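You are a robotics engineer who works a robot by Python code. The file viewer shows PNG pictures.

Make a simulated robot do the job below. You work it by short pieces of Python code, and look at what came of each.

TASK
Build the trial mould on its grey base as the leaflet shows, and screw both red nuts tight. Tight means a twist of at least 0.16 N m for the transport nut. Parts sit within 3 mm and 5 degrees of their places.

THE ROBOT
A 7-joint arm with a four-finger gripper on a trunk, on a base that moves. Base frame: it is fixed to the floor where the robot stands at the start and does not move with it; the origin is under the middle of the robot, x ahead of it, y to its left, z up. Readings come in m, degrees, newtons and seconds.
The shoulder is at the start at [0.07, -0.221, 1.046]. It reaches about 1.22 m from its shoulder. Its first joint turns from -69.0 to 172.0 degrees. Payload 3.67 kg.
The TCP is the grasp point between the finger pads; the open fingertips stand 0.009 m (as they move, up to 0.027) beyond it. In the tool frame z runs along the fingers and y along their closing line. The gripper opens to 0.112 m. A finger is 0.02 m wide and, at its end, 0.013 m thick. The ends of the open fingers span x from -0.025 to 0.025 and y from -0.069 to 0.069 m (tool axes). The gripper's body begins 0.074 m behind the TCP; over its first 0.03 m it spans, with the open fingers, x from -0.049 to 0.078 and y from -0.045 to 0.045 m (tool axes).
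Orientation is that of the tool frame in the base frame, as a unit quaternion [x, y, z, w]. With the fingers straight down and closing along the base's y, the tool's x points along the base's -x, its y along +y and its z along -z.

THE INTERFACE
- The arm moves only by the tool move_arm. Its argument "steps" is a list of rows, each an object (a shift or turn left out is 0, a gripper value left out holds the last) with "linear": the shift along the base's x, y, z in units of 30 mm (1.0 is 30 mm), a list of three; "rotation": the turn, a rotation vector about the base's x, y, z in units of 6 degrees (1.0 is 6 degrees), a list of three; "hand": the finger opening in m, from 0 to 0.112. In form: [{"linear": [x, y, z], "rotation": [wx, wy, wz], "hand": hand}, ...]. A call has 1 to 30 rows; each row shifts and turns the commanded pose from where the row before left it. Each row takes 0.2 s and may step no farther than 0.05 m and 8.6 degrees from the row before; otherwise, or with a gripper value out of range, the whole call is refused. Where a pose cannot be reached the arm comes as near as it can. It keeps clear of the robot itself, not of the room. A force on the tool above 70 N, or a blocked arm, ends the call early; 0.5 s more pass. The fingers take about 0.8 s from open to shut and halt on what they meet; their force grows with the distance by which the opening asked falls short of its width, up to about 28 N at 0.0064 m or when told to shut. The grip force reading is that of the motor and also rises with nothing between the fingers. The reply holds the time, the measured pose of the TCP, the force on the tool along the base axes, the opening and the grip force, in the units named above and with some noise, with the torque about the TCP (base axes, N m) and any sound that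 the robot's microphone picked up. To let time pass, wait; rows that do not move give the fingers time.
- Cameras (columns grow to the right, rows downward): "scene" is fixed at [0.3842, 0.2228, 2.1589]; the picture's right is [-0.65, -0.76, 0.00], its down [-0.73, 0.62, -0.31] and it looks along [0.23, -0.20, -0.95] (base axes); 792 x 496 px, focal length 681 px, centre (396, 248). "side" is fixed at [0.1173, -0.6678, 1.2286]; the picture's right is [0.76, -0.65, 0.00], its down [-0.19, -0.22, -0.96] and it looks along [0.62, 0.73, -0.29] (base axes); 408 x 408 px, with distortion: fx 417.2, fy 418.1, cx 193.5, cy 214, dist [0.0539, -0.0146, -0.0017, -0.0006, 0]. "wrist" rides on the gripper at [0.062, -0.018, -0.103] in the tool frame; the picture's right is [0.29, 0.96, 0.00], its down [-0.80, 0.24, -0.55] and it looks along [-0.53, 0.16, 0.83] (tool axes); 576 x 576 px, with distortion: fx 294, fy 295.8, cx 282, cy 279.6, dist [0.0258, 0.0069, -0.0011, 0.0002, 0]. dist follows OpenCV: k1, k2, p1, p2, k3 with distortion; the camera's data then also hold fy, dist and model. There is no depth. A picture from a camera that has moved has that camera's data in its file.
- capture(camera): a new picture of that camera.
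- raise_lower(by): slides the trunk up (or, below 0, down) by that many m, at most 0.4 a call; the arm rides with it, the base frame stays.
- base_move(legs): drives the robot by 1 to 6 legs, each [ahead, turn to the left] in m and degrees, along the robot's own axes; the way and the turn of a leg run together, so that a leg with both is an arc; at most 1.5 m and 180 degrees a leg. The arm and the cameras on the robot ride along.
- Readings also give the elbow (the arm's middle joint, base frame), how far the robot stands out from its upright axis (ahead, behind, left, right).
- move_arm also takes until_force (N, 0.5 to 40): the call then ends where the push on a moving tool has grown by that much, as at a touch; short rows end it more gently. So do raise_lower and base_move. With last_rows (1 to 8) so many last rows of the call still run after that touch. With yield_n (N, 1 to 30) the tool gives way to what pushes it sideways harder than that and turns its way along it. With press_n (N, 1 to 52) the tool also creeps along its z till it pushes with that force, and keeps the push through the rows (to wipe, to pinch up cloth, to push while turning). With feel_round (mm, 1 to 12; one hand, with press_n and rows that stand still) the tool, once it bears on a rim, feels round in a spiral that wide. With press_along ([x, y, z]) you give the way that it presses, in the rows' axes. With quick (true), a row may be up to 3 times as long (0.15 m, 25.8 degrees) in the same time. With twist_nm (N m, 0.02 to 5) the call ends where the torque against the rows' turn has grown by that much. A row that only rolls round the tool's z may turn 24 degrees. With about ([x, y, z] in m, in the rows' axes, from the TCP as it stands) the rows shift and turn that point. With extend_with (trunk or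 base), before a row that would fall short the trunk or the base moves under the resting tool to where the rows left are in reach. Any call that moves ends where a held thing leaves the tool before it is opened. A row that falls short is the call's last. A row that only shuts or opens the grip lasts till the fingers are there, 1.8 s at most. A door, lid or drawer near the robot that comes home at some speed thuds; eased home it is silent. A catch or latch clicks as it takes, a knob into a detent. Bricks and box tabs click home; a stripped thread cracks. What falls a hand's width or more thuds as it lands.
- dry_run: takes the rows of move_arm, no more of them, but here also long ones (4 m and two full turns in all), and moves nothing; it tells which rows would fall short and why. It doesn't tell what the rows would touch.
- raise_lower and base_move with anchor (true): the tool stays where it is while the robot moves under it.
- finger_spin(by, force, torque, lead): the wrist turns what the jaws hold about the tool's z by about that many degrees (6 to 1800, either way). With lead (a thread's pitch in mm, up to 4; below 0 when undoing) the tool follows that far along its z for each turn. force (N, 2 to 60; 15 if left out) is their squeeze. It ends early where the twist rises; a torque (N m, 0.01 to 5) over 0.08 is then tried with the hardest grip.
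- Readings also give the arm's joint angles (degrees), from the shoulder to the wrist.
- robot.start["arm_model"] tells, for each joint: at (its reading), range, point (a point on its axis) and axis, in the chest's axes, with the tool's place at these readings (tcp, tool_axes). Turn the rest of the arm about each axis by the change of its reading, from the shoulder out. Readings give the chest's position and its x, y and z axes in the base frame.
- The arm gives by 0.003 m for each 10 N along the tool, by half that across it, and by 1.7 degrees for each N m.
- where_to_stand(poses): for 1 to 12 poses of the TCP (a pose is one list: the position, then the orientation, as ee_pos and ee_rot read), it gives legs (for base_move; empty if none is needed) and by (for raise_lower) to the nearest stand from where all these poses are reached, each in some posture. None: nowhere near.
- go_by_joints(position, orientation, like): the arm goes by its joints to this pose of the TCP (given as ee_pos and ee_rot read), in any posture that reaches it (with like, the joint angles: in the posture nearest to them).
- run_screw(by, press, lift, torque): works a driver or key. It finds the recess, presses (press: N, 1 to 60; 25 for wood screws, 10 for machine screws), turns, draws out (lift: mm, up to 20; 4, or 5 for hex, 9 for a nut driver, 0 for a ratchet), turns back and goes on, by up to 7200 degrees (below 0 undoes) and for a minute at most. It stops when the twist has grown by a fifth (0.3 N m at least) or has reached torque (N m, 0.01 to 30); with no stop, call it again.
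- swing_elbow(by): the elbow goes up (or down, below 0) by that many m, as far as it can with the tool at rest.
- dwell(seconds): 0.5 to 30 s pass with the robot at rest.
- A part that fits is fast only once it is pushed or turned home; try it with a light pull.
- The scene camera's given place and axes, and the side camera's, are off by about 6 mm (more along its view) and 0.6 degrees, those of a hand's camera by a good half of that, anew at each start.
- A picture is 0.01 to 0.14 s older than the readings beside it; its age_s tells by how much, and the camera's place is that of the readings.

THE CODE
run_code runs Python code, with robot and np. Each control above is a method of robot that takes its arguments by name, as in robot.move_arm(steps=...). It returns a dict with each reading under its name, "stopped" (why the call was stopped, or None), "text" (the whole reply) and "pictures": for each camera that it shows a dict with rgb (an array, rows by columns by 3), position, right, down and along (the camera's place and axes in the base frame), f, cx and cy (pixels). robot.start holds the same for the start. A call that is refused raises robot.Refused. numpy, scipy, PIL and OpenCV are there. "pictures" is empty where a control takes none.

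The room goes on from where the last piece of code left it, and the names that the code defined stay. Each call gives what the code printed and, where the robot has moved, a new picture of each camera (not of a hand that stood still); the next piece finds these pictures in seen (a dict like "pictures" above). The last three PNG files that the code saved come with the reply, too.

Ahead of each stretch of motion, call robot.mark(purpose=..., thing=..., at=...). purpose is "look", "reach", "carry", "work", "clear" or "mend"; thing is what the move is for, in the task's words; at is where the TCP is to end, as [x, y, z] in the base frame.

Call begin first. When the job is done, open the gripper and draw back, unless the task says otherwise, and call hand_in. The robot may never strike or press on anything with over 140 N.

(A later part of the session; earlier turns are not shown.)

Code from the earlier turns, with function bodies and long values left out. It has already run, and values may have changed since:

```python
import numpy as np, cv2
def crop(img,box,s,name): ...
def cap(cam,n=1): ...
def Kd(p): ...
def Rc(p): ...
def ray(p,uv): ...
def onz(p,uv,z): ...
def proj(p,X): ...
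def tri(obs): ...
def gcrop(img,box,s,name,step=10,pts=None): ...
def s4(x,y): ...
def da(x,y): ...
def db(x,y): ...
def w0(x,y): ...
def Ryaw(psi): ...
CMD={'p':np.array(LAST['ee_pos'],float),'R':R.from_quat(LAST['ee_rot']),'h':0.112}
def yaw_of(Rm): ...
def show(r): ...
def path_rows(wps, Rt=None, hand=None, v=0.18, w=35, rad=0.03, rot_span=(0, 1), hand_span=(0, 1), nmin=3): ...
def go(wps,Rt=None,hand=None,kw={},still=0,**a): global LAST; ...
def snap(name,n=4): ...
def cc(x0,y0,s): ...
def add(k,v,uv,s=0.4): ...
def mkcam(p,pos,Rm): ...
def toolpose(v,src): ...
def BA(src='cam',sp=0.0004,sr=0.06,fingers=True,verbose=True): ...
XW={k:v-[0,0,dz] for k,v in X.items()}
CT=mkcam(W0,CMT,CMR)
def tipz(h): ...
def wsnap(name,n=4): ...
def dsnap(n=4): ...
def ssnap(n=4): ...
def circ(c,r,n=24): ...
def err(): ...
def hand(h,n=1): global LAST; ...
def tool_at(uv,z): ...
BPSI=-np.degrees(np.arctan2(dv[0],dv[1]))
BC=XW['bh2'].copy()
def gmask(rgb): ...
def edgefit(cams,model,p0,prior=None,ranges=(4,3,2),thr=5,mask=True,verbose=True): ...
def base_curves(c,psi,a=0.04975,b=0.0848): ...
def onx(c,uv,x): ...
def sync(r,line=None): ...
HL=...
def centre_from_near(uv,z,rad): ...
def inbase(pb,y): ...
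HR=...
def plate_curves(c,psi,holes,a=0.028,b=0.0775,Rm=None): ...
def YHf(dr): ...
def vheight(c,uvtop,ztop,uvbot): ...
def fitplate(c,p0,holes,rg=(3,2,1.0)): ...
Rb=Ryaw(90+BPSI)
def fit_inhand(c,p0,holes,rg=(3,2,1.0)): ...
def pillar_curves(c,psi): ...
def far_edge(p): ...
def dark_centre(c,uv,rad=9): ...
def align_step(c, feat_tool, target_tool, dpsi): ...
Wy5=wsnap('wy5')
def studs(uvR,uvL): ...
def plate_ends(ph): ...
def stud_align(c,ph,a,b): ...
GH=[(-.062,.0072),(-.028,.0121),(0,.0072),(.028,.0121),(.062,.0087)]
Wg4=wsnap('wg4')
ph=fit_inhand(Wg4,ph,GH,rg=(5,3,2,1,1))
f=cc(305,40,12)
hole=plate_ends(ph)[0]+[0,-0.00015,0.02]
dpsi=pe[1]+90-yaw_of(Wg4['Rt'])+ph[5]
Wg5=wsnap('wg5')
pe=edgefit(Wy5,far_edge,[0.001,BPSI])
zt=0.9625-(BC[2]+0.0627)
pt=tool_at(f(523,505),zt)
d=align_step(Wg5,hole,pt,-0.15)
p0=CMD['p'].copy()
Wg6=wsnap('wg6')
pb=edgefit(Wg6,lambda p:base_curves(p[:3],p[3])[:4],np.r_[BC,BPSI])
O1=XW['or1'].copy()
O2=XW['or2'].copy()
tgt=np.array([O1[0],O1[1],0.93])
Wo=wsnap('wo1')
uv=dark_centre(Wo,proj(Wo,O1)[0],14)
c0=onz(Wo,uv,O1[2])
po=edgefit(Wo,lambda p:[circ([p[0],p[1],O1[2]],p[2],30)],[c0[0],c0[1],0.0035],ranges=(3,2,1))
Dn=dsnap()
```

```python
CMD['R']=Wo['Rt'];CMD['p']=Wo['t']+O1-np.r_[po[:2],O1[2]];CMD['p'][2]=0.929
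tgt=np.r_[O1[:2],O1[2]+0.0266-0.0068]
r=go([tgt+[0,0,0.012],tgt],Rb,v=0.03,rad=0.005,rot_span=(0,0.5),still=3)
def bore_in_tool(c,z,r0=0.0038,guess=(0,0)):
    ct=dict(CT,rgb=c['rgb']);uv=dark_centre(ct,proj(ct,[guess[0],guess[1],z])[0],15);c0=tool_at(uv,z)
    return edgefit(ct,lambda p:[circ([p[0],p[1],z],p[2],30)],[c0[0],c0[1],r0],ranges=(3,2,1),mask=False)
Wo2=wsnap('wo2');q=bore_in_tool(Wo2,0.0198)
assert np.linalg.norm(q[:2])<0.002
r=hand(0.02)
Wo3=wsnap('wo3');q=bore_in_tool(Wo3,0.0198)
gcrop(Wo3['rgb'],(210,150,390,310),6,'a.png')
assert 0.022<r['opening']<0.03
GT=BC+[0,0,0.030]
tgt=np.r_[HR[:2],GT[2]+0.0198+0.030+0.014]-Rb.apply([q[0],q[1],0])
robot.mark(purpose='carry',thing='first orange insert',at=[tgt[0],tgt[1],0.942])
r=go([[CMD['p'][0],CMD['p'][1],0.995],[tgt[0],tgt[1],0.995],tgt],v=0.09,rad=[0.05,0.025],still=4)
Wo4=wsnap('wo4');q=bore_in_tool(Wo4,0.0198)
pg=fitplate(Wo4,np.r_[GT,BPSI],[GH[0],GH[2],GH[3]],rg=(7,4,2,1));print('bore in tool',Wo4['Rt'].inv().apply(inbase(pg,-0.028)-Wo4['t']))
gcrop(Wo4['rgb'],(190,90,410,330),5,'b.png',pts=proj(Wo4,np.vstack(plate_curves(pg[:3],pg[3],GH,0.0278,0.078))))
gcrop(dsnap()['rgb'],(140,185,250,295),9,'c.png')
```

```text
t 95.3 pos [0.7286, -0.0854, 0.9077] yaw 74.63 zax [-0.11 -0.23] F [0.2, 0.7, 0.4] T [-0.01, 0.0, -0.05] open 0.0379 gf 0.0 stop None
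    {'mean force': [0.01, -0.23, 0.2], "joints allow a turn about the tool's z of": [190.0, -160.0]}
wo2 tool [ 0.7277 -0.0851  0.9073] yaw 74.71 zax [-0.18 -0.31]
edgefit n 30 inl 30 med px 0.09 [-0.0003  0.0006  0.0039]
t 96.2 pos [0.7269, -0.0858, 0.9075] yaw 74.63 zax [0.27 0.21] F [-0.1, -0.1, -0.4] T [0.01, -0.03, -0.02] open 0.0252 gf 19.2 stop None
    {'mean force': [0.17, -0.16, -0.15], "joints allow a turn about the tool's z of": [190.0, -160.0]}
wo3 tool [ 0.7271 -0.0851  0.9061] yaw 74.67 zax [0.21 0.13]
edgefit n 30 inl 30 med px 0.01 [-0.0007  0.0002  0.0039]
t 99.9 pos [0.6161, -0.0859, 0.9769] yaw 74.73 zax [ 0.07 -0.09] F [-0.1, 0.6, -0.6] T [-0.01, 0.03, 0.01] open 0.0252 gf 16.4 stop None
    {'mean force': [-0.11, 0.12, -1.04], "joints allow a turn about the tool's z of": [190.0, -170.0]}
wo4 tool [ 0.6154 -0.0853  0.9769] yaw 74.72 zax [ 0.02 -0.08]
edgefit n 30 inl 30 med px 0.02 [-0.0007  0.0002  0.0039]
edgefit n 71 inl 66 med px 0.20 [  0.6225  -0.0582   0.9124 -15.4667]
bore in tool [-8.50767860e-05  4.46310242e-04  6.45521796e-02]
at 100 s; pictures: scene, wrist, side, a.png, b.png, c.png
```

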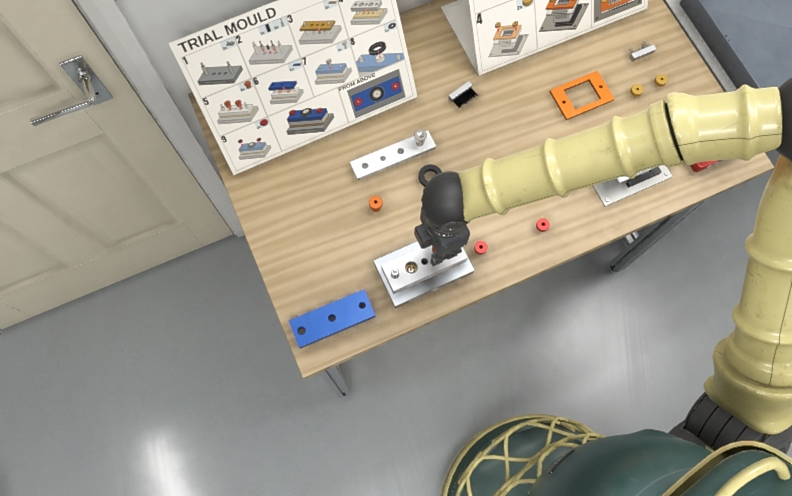

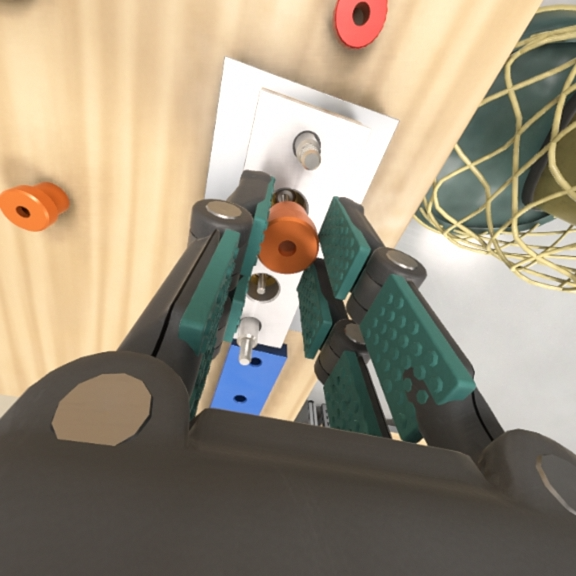

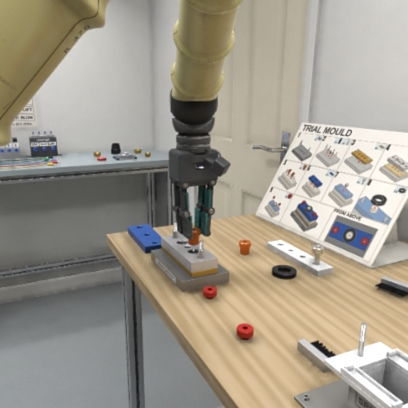

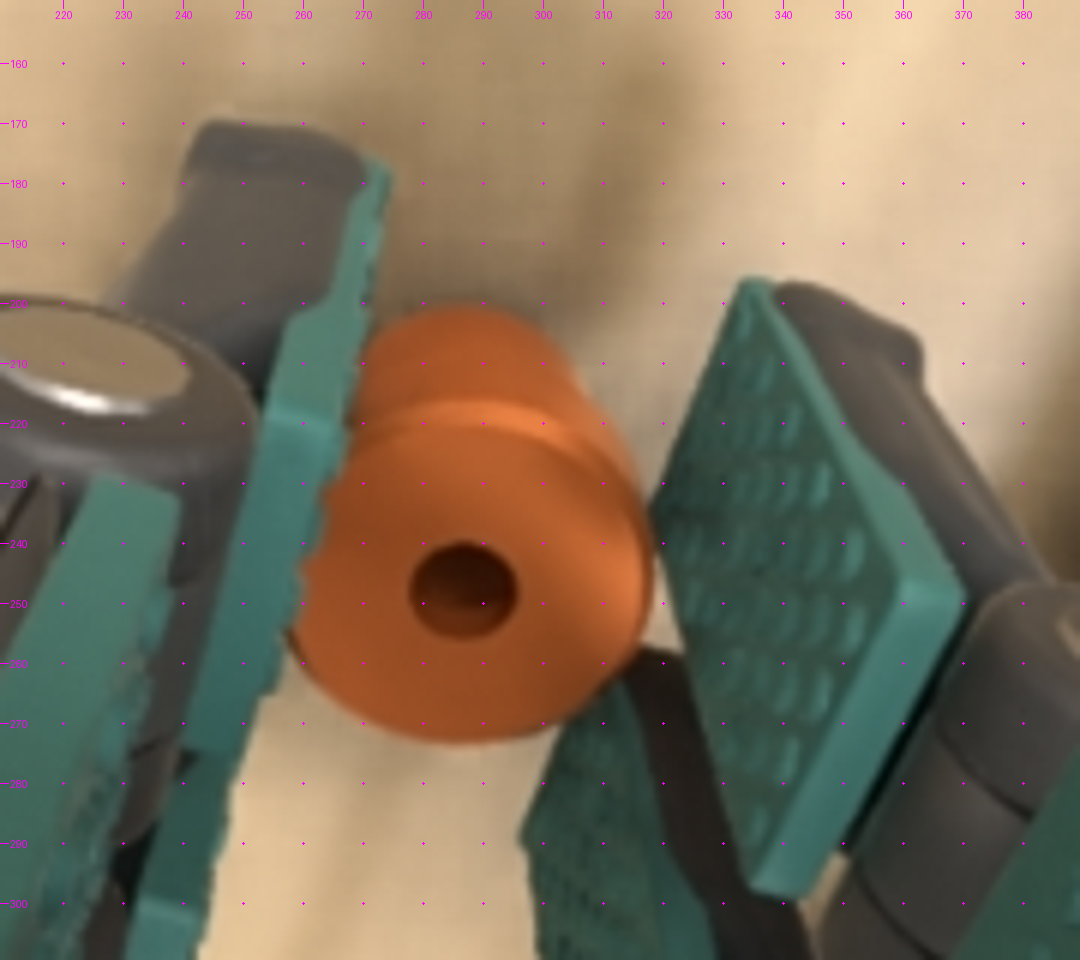

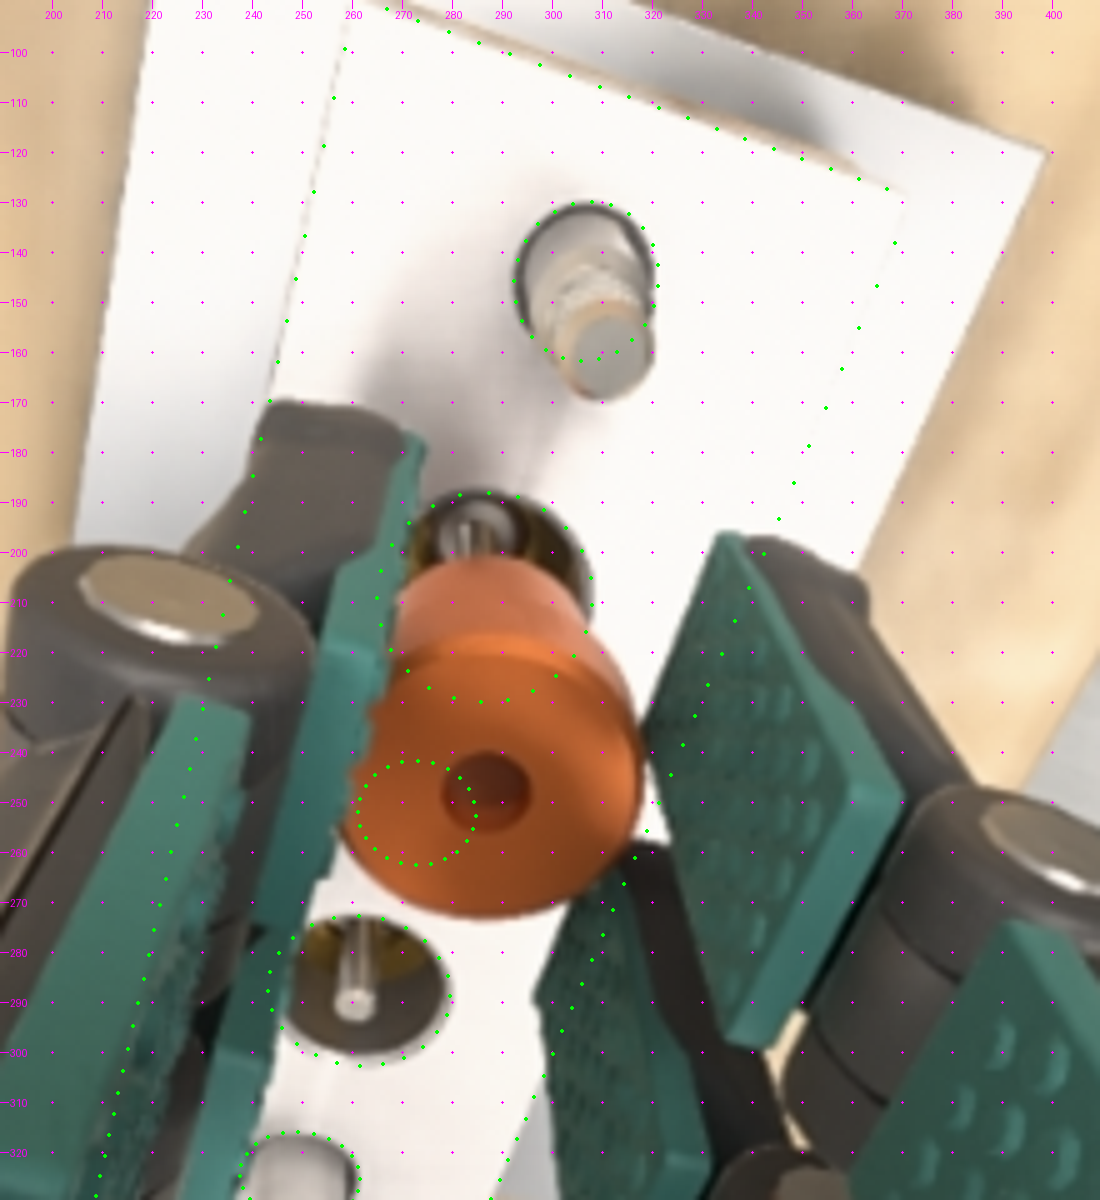

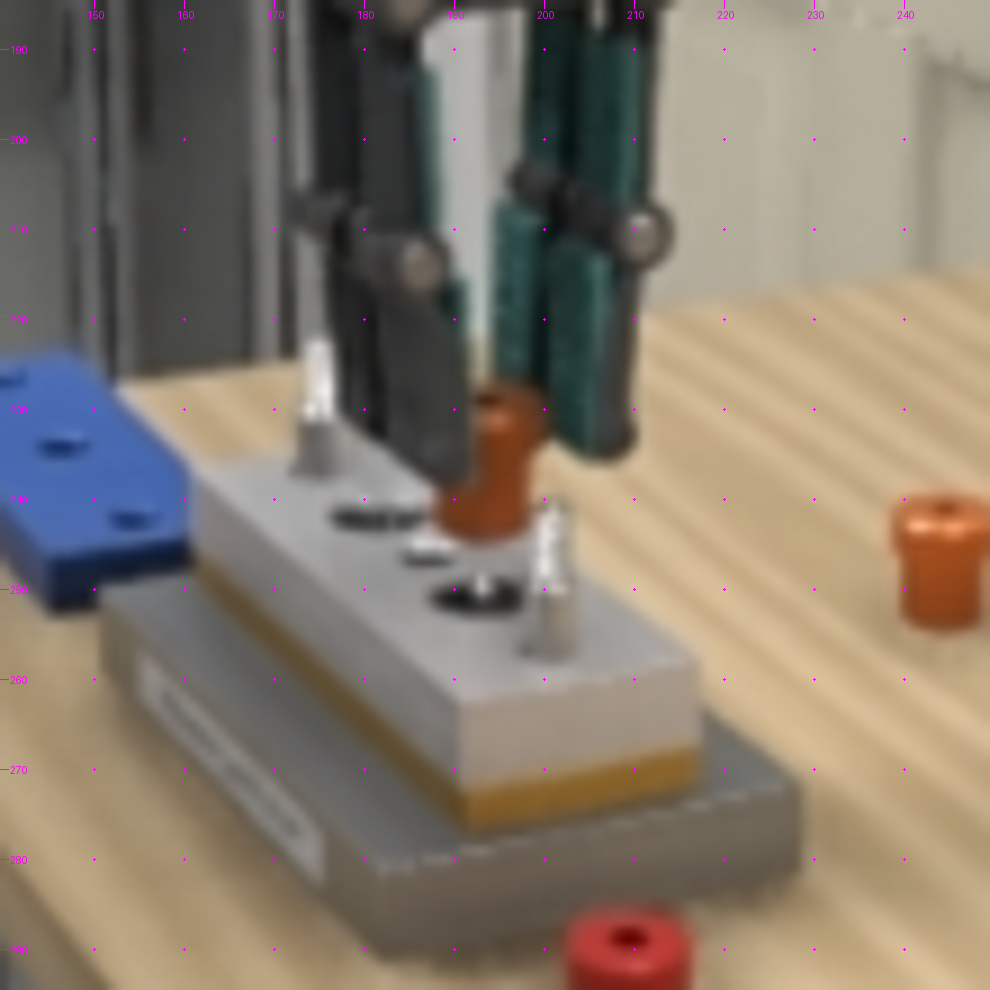

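```python
print(centre_from_near(cc(190,90,5)(485,555),0.048,0.0105))
ht=Wo4['Rt'].inv().apply(inbase(pg,-0.028)-Wo4['t'])
d=align_step(Wo4,[-0.0003,0.0001,0.049],ht,0);print(d)
CMD['p']=Wo4['t']+GT-pg[:3];p0=CMD['p'].copy()
r=go([p0+d+[0,0,-0.005],np.r_[(p0+d)[:2],0.938]],v=0.014,rad=0.002,kw=dict(until_force=7),still=2)
Wo5=wsnap('wo5');q=bore_in_tool(Wo5,0.0198)
pg=fitplate(Wo5,np.r_[GT,BPSI],[GH[0],GH[3]],rg=(7,4,2,1));print('bore in tool',Wo5['Rt'].inv().apply(inbase(pg,-0.028)-Wo5['t']))
gcrop(Wo5['rgb'],(190,90,410,330),5,'b.png')
gcrop(dsnap()['rgb'],(140,185,250,295),9,'c.png')
```

```text
[0.00041807 0.00049126 0.048     ]
[-0.00038528 -0.00013749  0.        ]
t 104.3 pos [0.6158, -0.0858, 0.9422] yaw 74.73 zax [0. 0.] F [0.4, 0.2, 0.8] T [0.06, 0.02, -0.02] open 0.0252 gf 17.0 stop stopped in row 19: the force on the tool changed by as much as was asked; the commanded pose now lies on the row's line, as far along as the tool got
    {"joints allow a turn about the tool's z of": [190.0, -170.0], 'stopped in row 19': "the force on the tool changed by as much as was asked; the commanded pose now lies on the row's line, as far along as the tool got"}
wo5 tool [ 0.617  -0.0857  0.9409] yaw 74.61 zax [ 0.03 -0.02]
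edgefit n 29 inl 28 med px 0.10 [-0.0007  0.0002  0.0039]
edgefit n 71 inl 65 med px 0.13 [  0.624   -0.0581   0.9119 -15.5674]
bore in tool [-0.0005637   0.00066978  0.02895179]
at 104 s; pictures: scene, wrist, side, b.png, c.png
```

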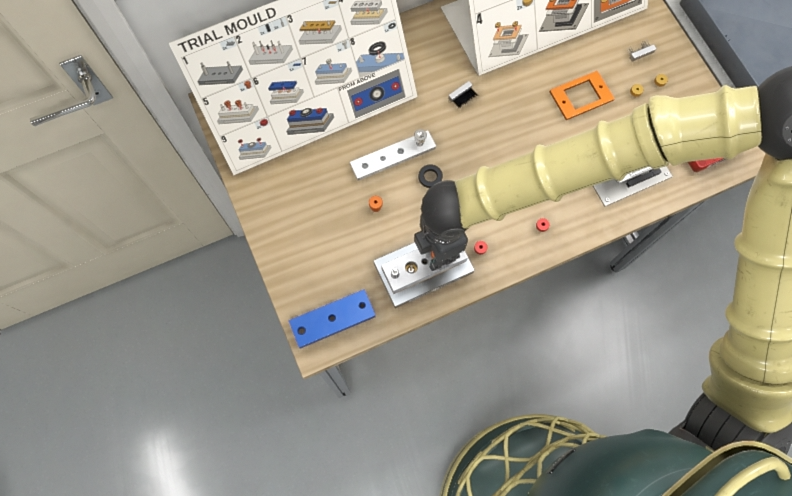

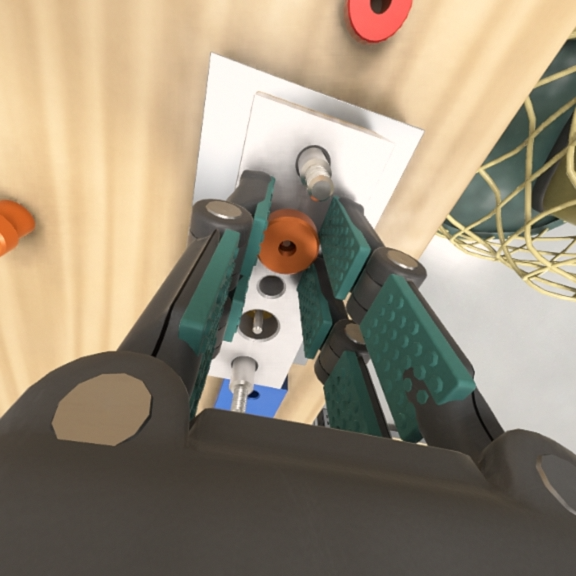

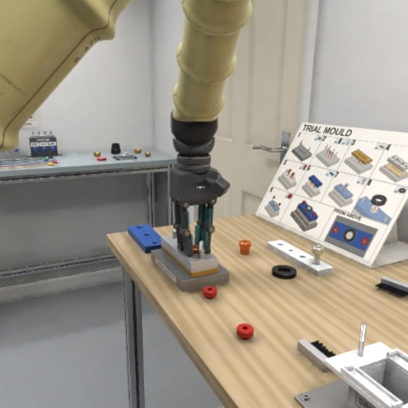

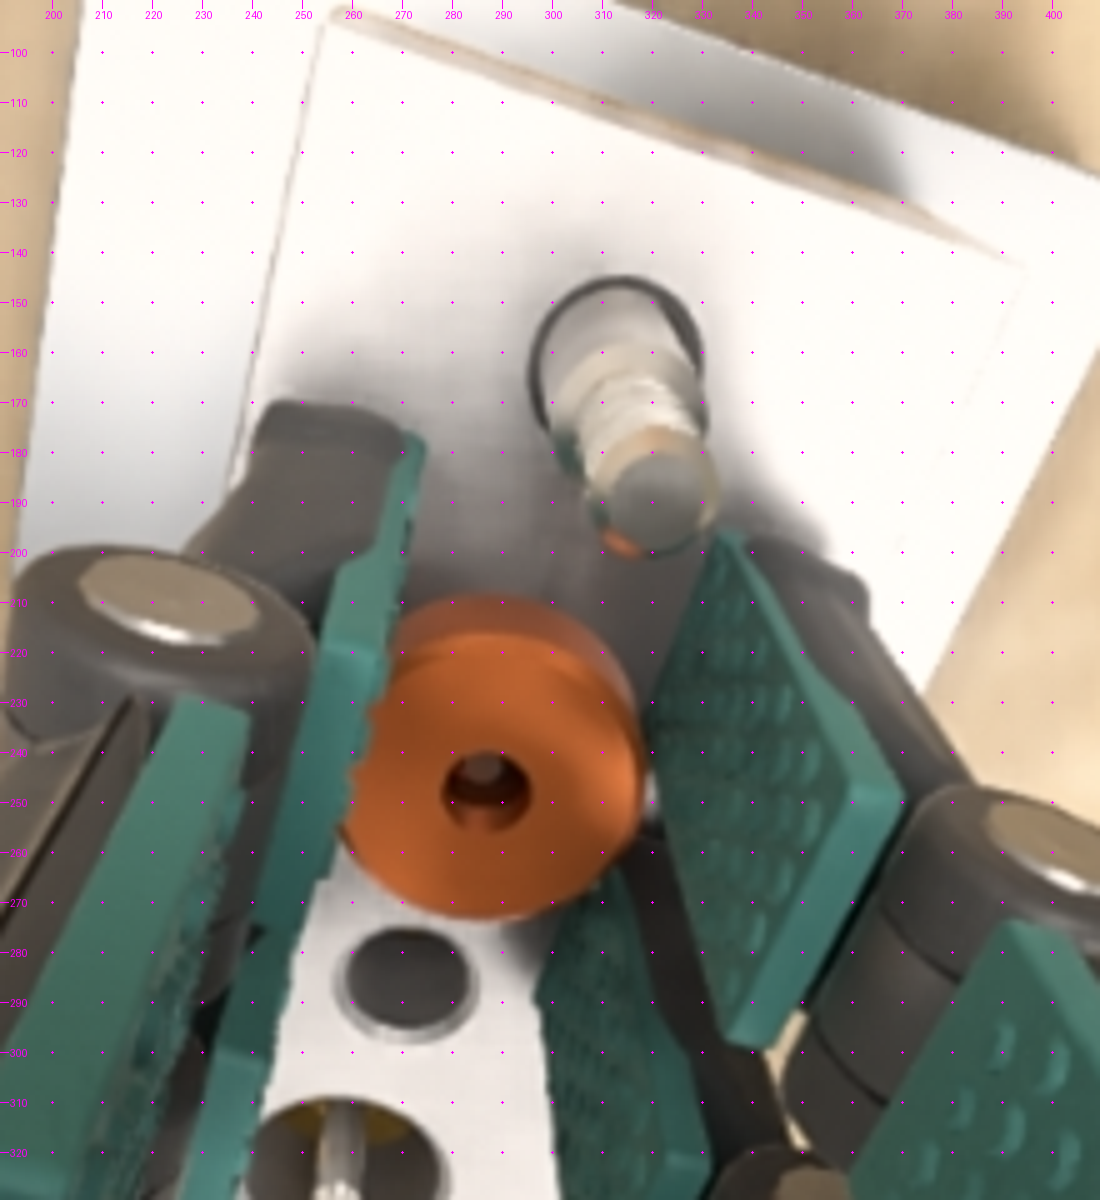

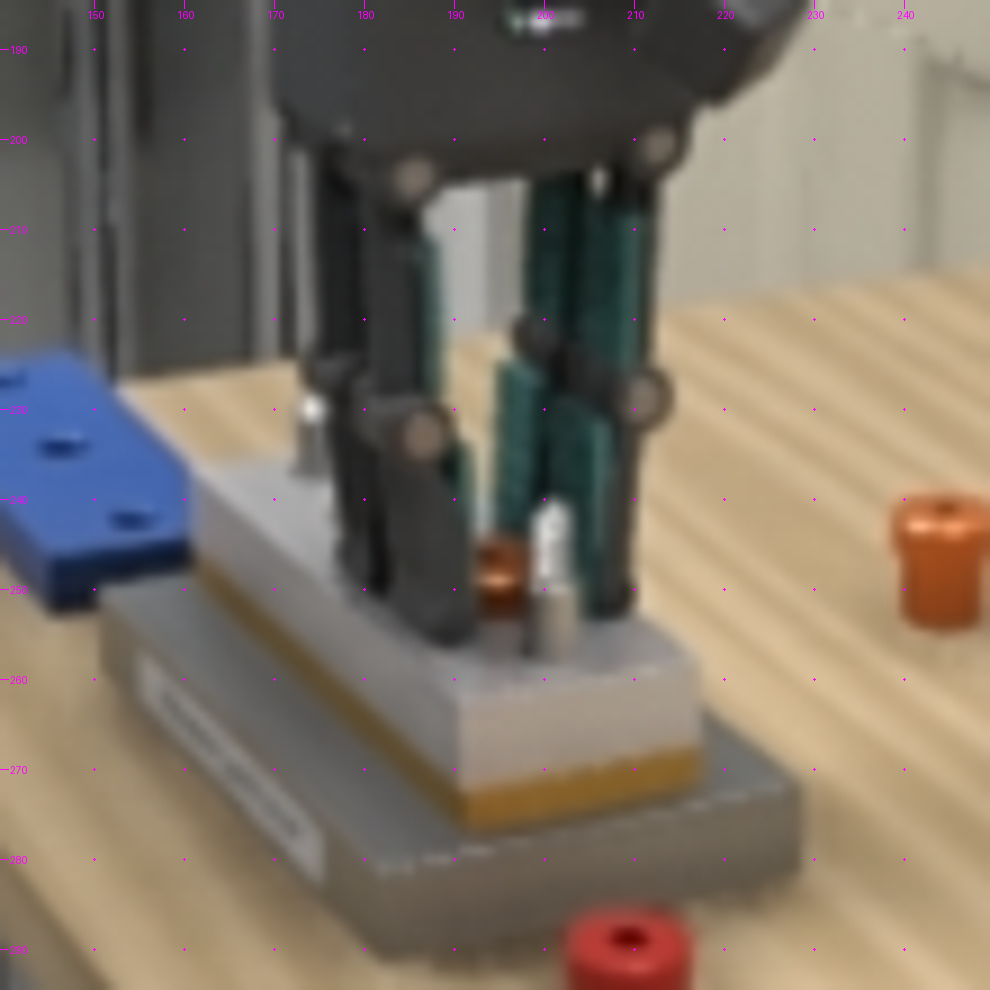

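```python
CMD['p']=Wo5['t']+GT-pg[:3]
robot.mark(purpose='clear',thing='first orange insert',at=(CMD['p']+[0,0,0.04]).tolist())
hand(0.038)
tgt=np.array([O2[0],O2[1],0.93])
robot.mark(purpose='reach',thing='second orange insert',at=[tgt[0],tgt[1],0.907])
r=go([[CMD['p'][0],CMD['p'][1],0.985],[tgt[0],tgt[1],0.975],tgt],rad=[0.02,0.05],v=0.12,still=4)
Wo=wsnap('wo6')
uv=dark_centre(Wo,proj(Wo,O2)[0],14);c0=onz(Wo,uv,O2[2]);print(c0)
po=edgefit(Wo,lambda p:[circ([p[0],p[1],O2[2]],p[2],30)],[c0[0],c0[1],0.0037],ranges=(3,2,1));print(Wo['Rt'].inv().apply(np.r_[po[:2],O2[2]]-Wo['t']))
gcrop(dsnap()['rgb'],(150,205,270,295),10,'b.png')
```

```text
t 104.8 pos [0.6152, -0.0847, 0.9413] yaw 74.73 zax [0. 0.] F [-0.2, -0.1, 1.1] T [-0.02, -0.02, -0.04] open 0.0379 gf 0.1 stop None
    {'mean force': [0.23, -0.07, 0.68], "joints allow a turn about the tool's z of": [190.0, -170.0]}
t 108.3 pos [0.7843, -0.0703, 0.9295] yaw 74.73 zax [0. 0.] F [-0.4, -1.1, -1.3] T [0.0, 0.01, -0.04] open 0.0376 gf 0.0 stop None
    {'mean force': [-0.16, 0.01, -0.07], "joints allow a turn about the tool's z of": [190.0, -150.0]}
wo6 tool [ 0.7841 -0.0688  0.9295] yaw 74.63 zax [-0.02 -0.11]
[ 0.78395823 -0.06964088  0.88774428]
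edgefit n 30 inl 30 med px 0.09 [ 0.784  -0.0695  0.0039]
[6.30291593e-04 4.45994622e-06 4.17390586e-02]
at 108 s; pictures: scene, wrist, side, b.png
```

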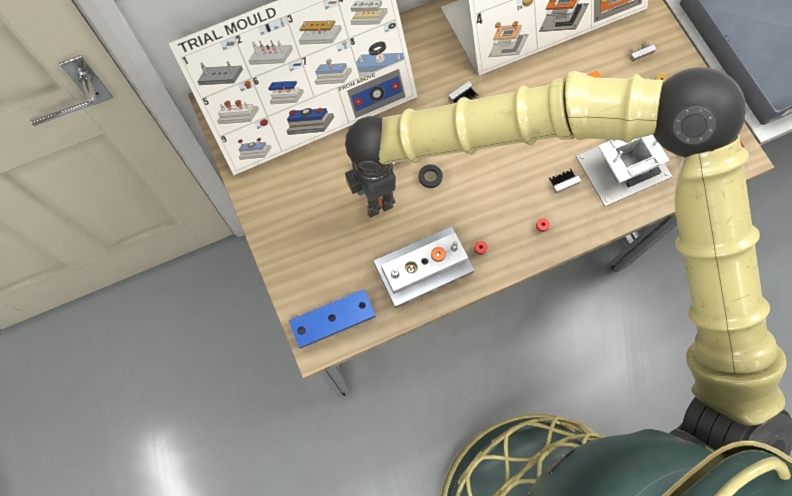

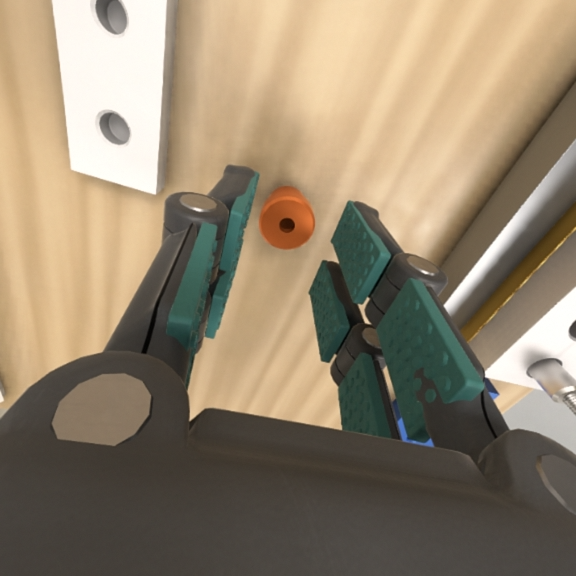

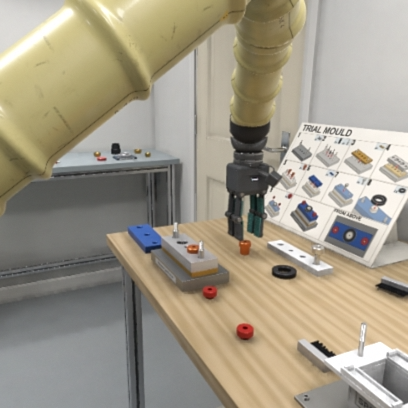

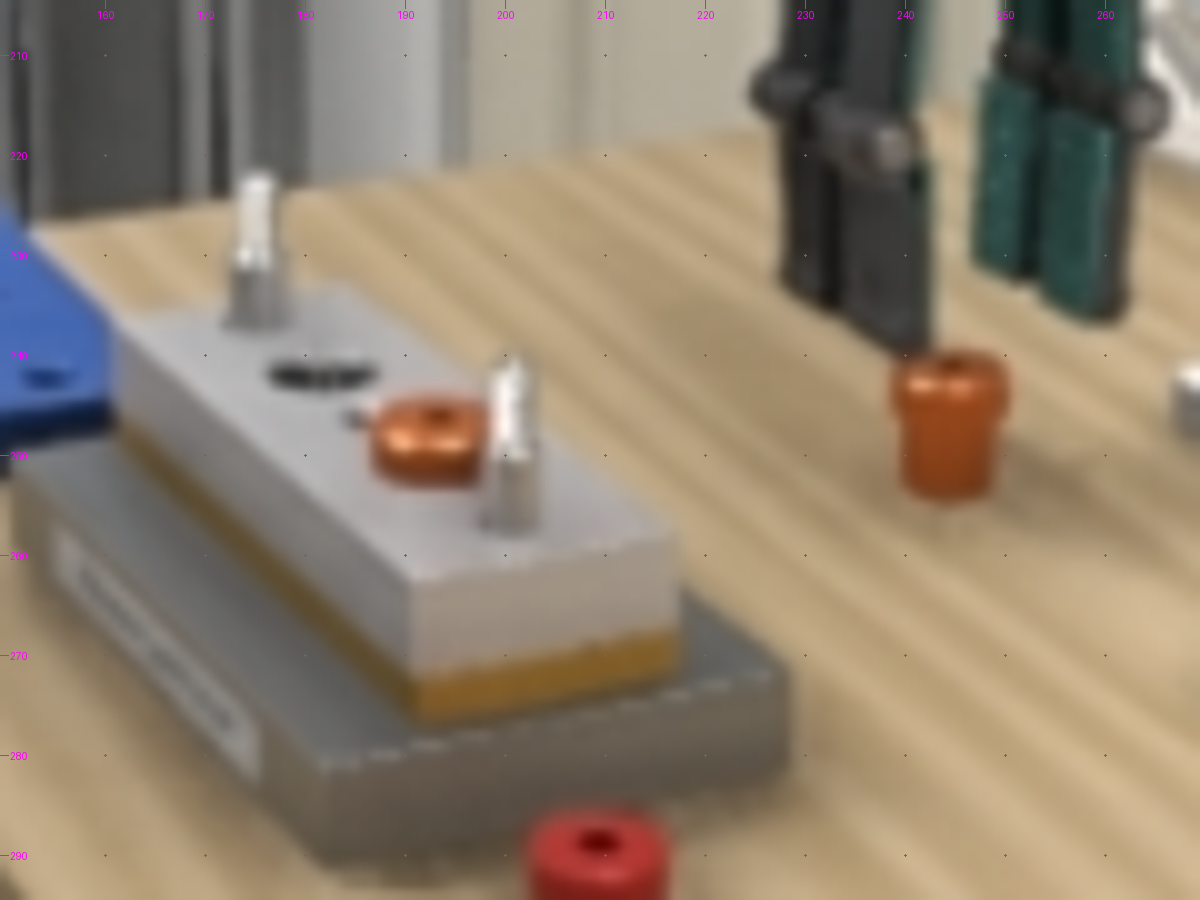

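```python
CMD['p']=Wo['t']+O2-np.r_[po[:2],O2[2]]
tgt=np.r_[O2[:2],O2[2]+0.0202]
r=go([tgt+[0,0,0.012],tgt],v=0.03,rad=0.005,still=2)
Wo2=wsnap('wo7');q=bore_in_tool(Wo2,0.0198)
assert np.linalg.norm(q[:2])<0.002
r=hand(0.02)
Wo3=wsnap('wo8');q=bore_in_tool(Wo3,0.0198)
assert 0.022<r['opening']<0.03
tgt=np.r_[HL[:2],GT[2]+0.0198+0.030+0.012]-Rb.apply([q[0]/2,0.0002,0])
robot.mark(purpose='carry',thing='second orange insert',at=[tgt[0],tgt[1],0.942])
r=go([[CMD['p'][0],CMD['p'][1],0.99],[tgt[0],tgt[1],0.995],tgt],v=0.11,rad=[0.06,0.025],still=4)
Wo4=wsnap('wo9');q=bore_in_tool(Wo4,0.0198)
pg=fitplate(Wo4,np.r_[GT,BPSI],[GH[0],GH[2]],rg=(7,4,2,1));print('bore in tool',Wo4['Rt'].inv().apply(inbase(pg,0.028)-Wo4['t']))
gcrop(Wo4['rgb'],(190,40,410,330),4,'b.png',pts=proj(Wo4,np.vstack(plate_curves(pg[:3],pg[3],GH,0.0278,0.078))))
```

```text
t 109.8 pos [0.7837, -0.0718, 0.908] yaw 74.73 zax [0. 0.] F [-0.4, 0.6, 0.0] T [0.01, 0.02, -0.02] open 0.0381 gf 0.2 stop None
    {'mean force': [0.01, 0.45, 0.54], "joints allow a turn about the tool's z of": [190.0, -150.0]}
wo7 tool [ 0.7831 -0.0704  0.9076] yaw 74.65 zax [-0.05 -0.07]
edgefit n 30 inl 30 med px 0.09 [-0.001  -0.0006  0.0039]
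t 110.6 pos [0.7831, -0.0708, 0.9082] yaw 74.73 zax [0. 0.] F [-0.3, 0.9, -0.3] T [0.04, 0.03, -0.02] open 0.0258 gf 22.0 stop None
    {'mean force': [-0.08, 0.31, 0.17], "joints allow a turn about the tool's z of": [190.0, -150.0]}
wo8 tool [ 0.7831 -0.0699  0.9076] yaw 74.66 zax [-0.08 -0.03]
edgefit n 30 inl 30 med px 0.10 [-0.0001  0.0002  0.0039]
t 114.3 pos [0.6314, -0.0323, 0.9733] yaw 74.73 zax [0. 0.] F [-0.1, 0.2, -0.3] T [0.0, 0.02, 0.01] open 0.0258 gf 21.6 stop None
    {'mean force': [0.0, -0.07, -0.84], "joints allow a turn about the tool's z of": [170.0, -170.0]}
wo9 tool [ 0.6304 -0.0331  0.9729] yaw 74.77 zax [ 0.   -0.13]
edgefit n 30 inl 30 med px 0.06 [-0.0001  0.0002  0.0039]
edgefit n 59 inl 49 med px 0.22 [  0.6231  -0.0599   0.9119 -14.9344]
bore in tool [-0.00029661  0.00024629  0.06098755]
at 114 s; pictures: scene, wrist, side, b.png
```

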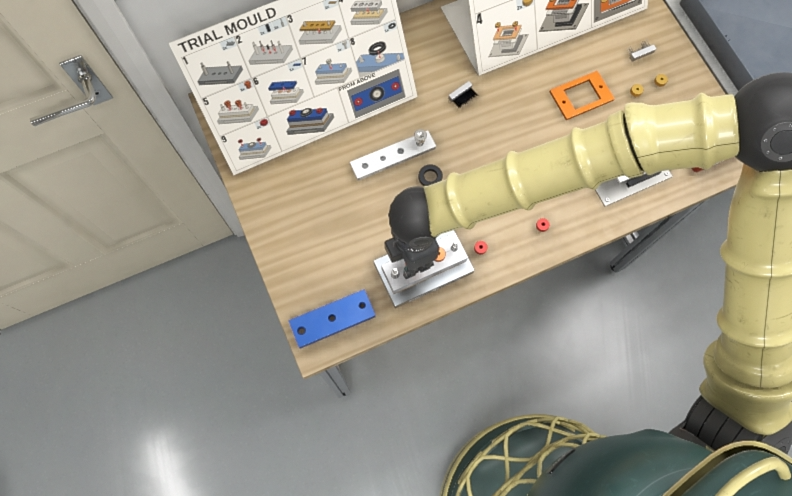

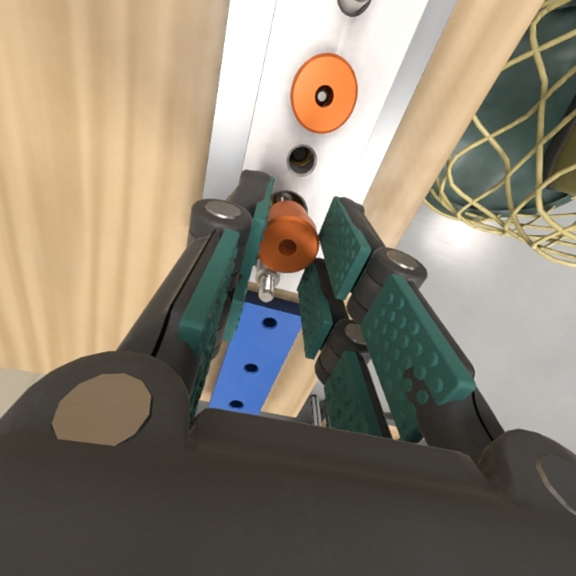

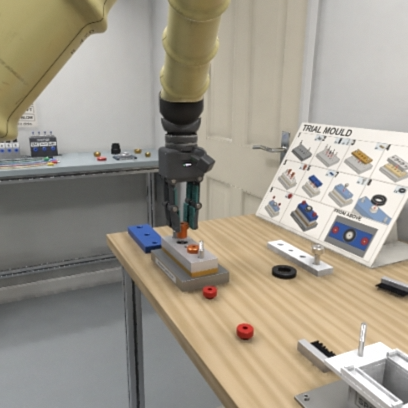

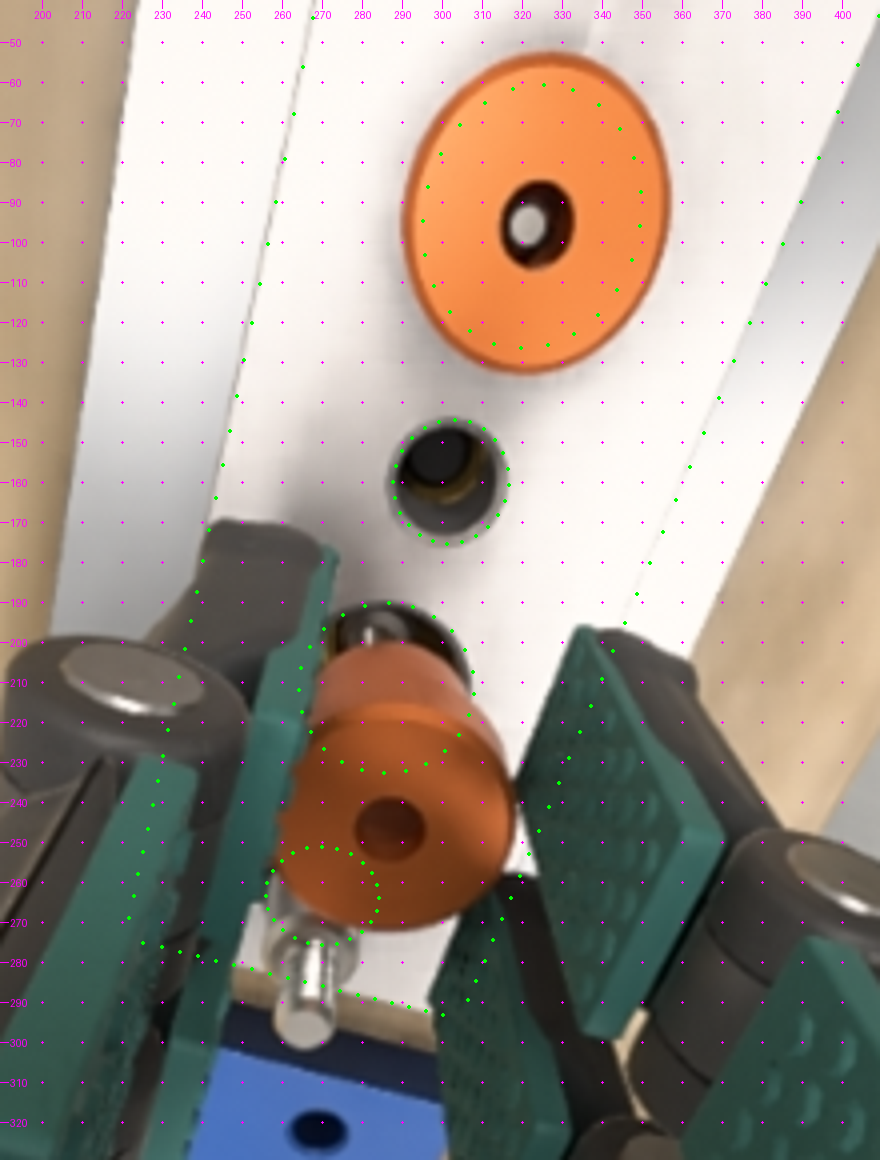

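```python
ht=Wo4['Rt'].inv().apply(inbase(pg,0.028)-Wo4['t'])
d=align_step(Wo4,[0.0,0.0003,0.049],ht,0);print(d)
CMD['p']=Wo4['t']+GT-pg[:3];p0=CMD['p'].copy()
r=go([p0+d+[0,0,-0.005],np.r_[(p0+d)[:2],0.938]],v=0.014,rad=0.002,kw=dict(until_force=7),still=2)
Wo5=wsnap('wo10')
pg=fitplate(Wo5,np.r_[GT,BPSI],[GH[0],GH[2]],rg=(7,4,2,1));ht=Wo5['Rt'].inv().apply(inbase(pg,0.028)-Wo5['t']);print('bore in tool',ht)
gcrop(Wo5['rgb'],(190,40,410,330),4,'a.png')
if ht[2]<0.0312 and r['ee_pos'][2]<0.9445:
    CMD['p']=Wo5['t']+GT-pg[:3]
    robot.mark(purpose='clear',thing='second orange insert',at=(CMD['p']+[0,0,0.04]).tolist())
    hand(0.038)
    UC=XW['b2'].copy();UPSI=-16.8
    tgt=np.array([UC[0],UC[1],0.917])
    robot.mark(purpose='reach',thing='blue plate',at=[tgt[0],tgt[1],0.887])
    r=go([[CMD['p'][0],CMD['p'][1],0.995],[tgt[0],tgt[1],0.985],tgt],Ryaw(90+UPSI),hand=0.072,hand_span=(0.15,0.7),rad=[0.025,0.06],rot_span=(0.3,0.9),v=0.12,still=4)
    Wu=wsnap('wu')
    UH=[(-.062,.0072),(0,.0077),(.062,.0087)]
    pu=fitplate(Wu,np.r_[UC,UPSI],UH,rg=(7,4,2,1))
    print(Wu['Rt'].inv().apply(pu[:3]-Wu['t']),pu[3]+90-yaw_of(Wu['Rt']))
    gcrop(Wu['rgb'],(150,0,450,400),3,'b.png',step=20,pts=proj(Wu,np.vstack(plate_curves(pu[:3],pu[3],UH,0.0278,0.078))))
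gcrop(dsnap()['rgb'],(145,205,235,295),10,'c.png')
```

```text
[0.00013027 0.00024456 0.        ]
t 118.4 pos [0.6325, -0.0332, 0.943] yaw 74.73 zax [0. 0.] F [0.3, -0.2, 0.8] T [0.05, -0.01, 0.03] open 0.0258 gf 21.9 stop stopped in row 18: the force on the tool changed by as much as was asked; the commanded pose now lies on the row's line, as far along as the tool got
    {"joints allow a turn about the tool's z of": [170.0, -170.0], 'stopped in row 18': "the force on the tool changed by as much as was asked; the commanded pose now lies on the row's line, as far along as the tool got"}
wo10 tool [ 0.6308 -0.0315  0.9421] yaw 74.72 zax [0.04 0.01]
edgefit n 32 inl 32 med px 0.15 [  0.6232  -0.0574   0.9112 -15.6972]
bore in tool [-0.00101728  0.00028652  0.03087921]
t 119.0 pos [0.6327, -0.0335, 0.9428] yaw 74.73 zax [0.02 0.16] F [0.4, -0.1, 0.1] T [0.02, -0.01, -0.01] open 0.0378 gf 0.1 stop None
    {'mean force': [-0.15, 0.35, 0.51], "joints allow a turn about the tool's z of": [170.0, -170.0]}
t 122.9 pos [0.6586, 0.1421, 0.9159] yaw 73.33 zax [-0.07  0.09] F [-0.3, 0.4, 0.3] T [0.01, 0.01, -0.01] open 0.0721 gf 0.1 stop None
    {'mean force': [0.0, 0.11, 0.19], "joints allow a turn about the tool's z of": [90.0, -180.0]}
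wu tool [0.6573 0.1422 0.9157] yaw 73.29 zax [0.13 0.1 ]
edgefit n 169 inl 138 med px 0.19 [  0.6583   0.1422   0.8762 -17.1355]
[-0.000251   -0.0008666   0.03947305] -0.4286659677262463
at 123 s; pictures: scene, wrist, side, a.png, b.png, c.png
```

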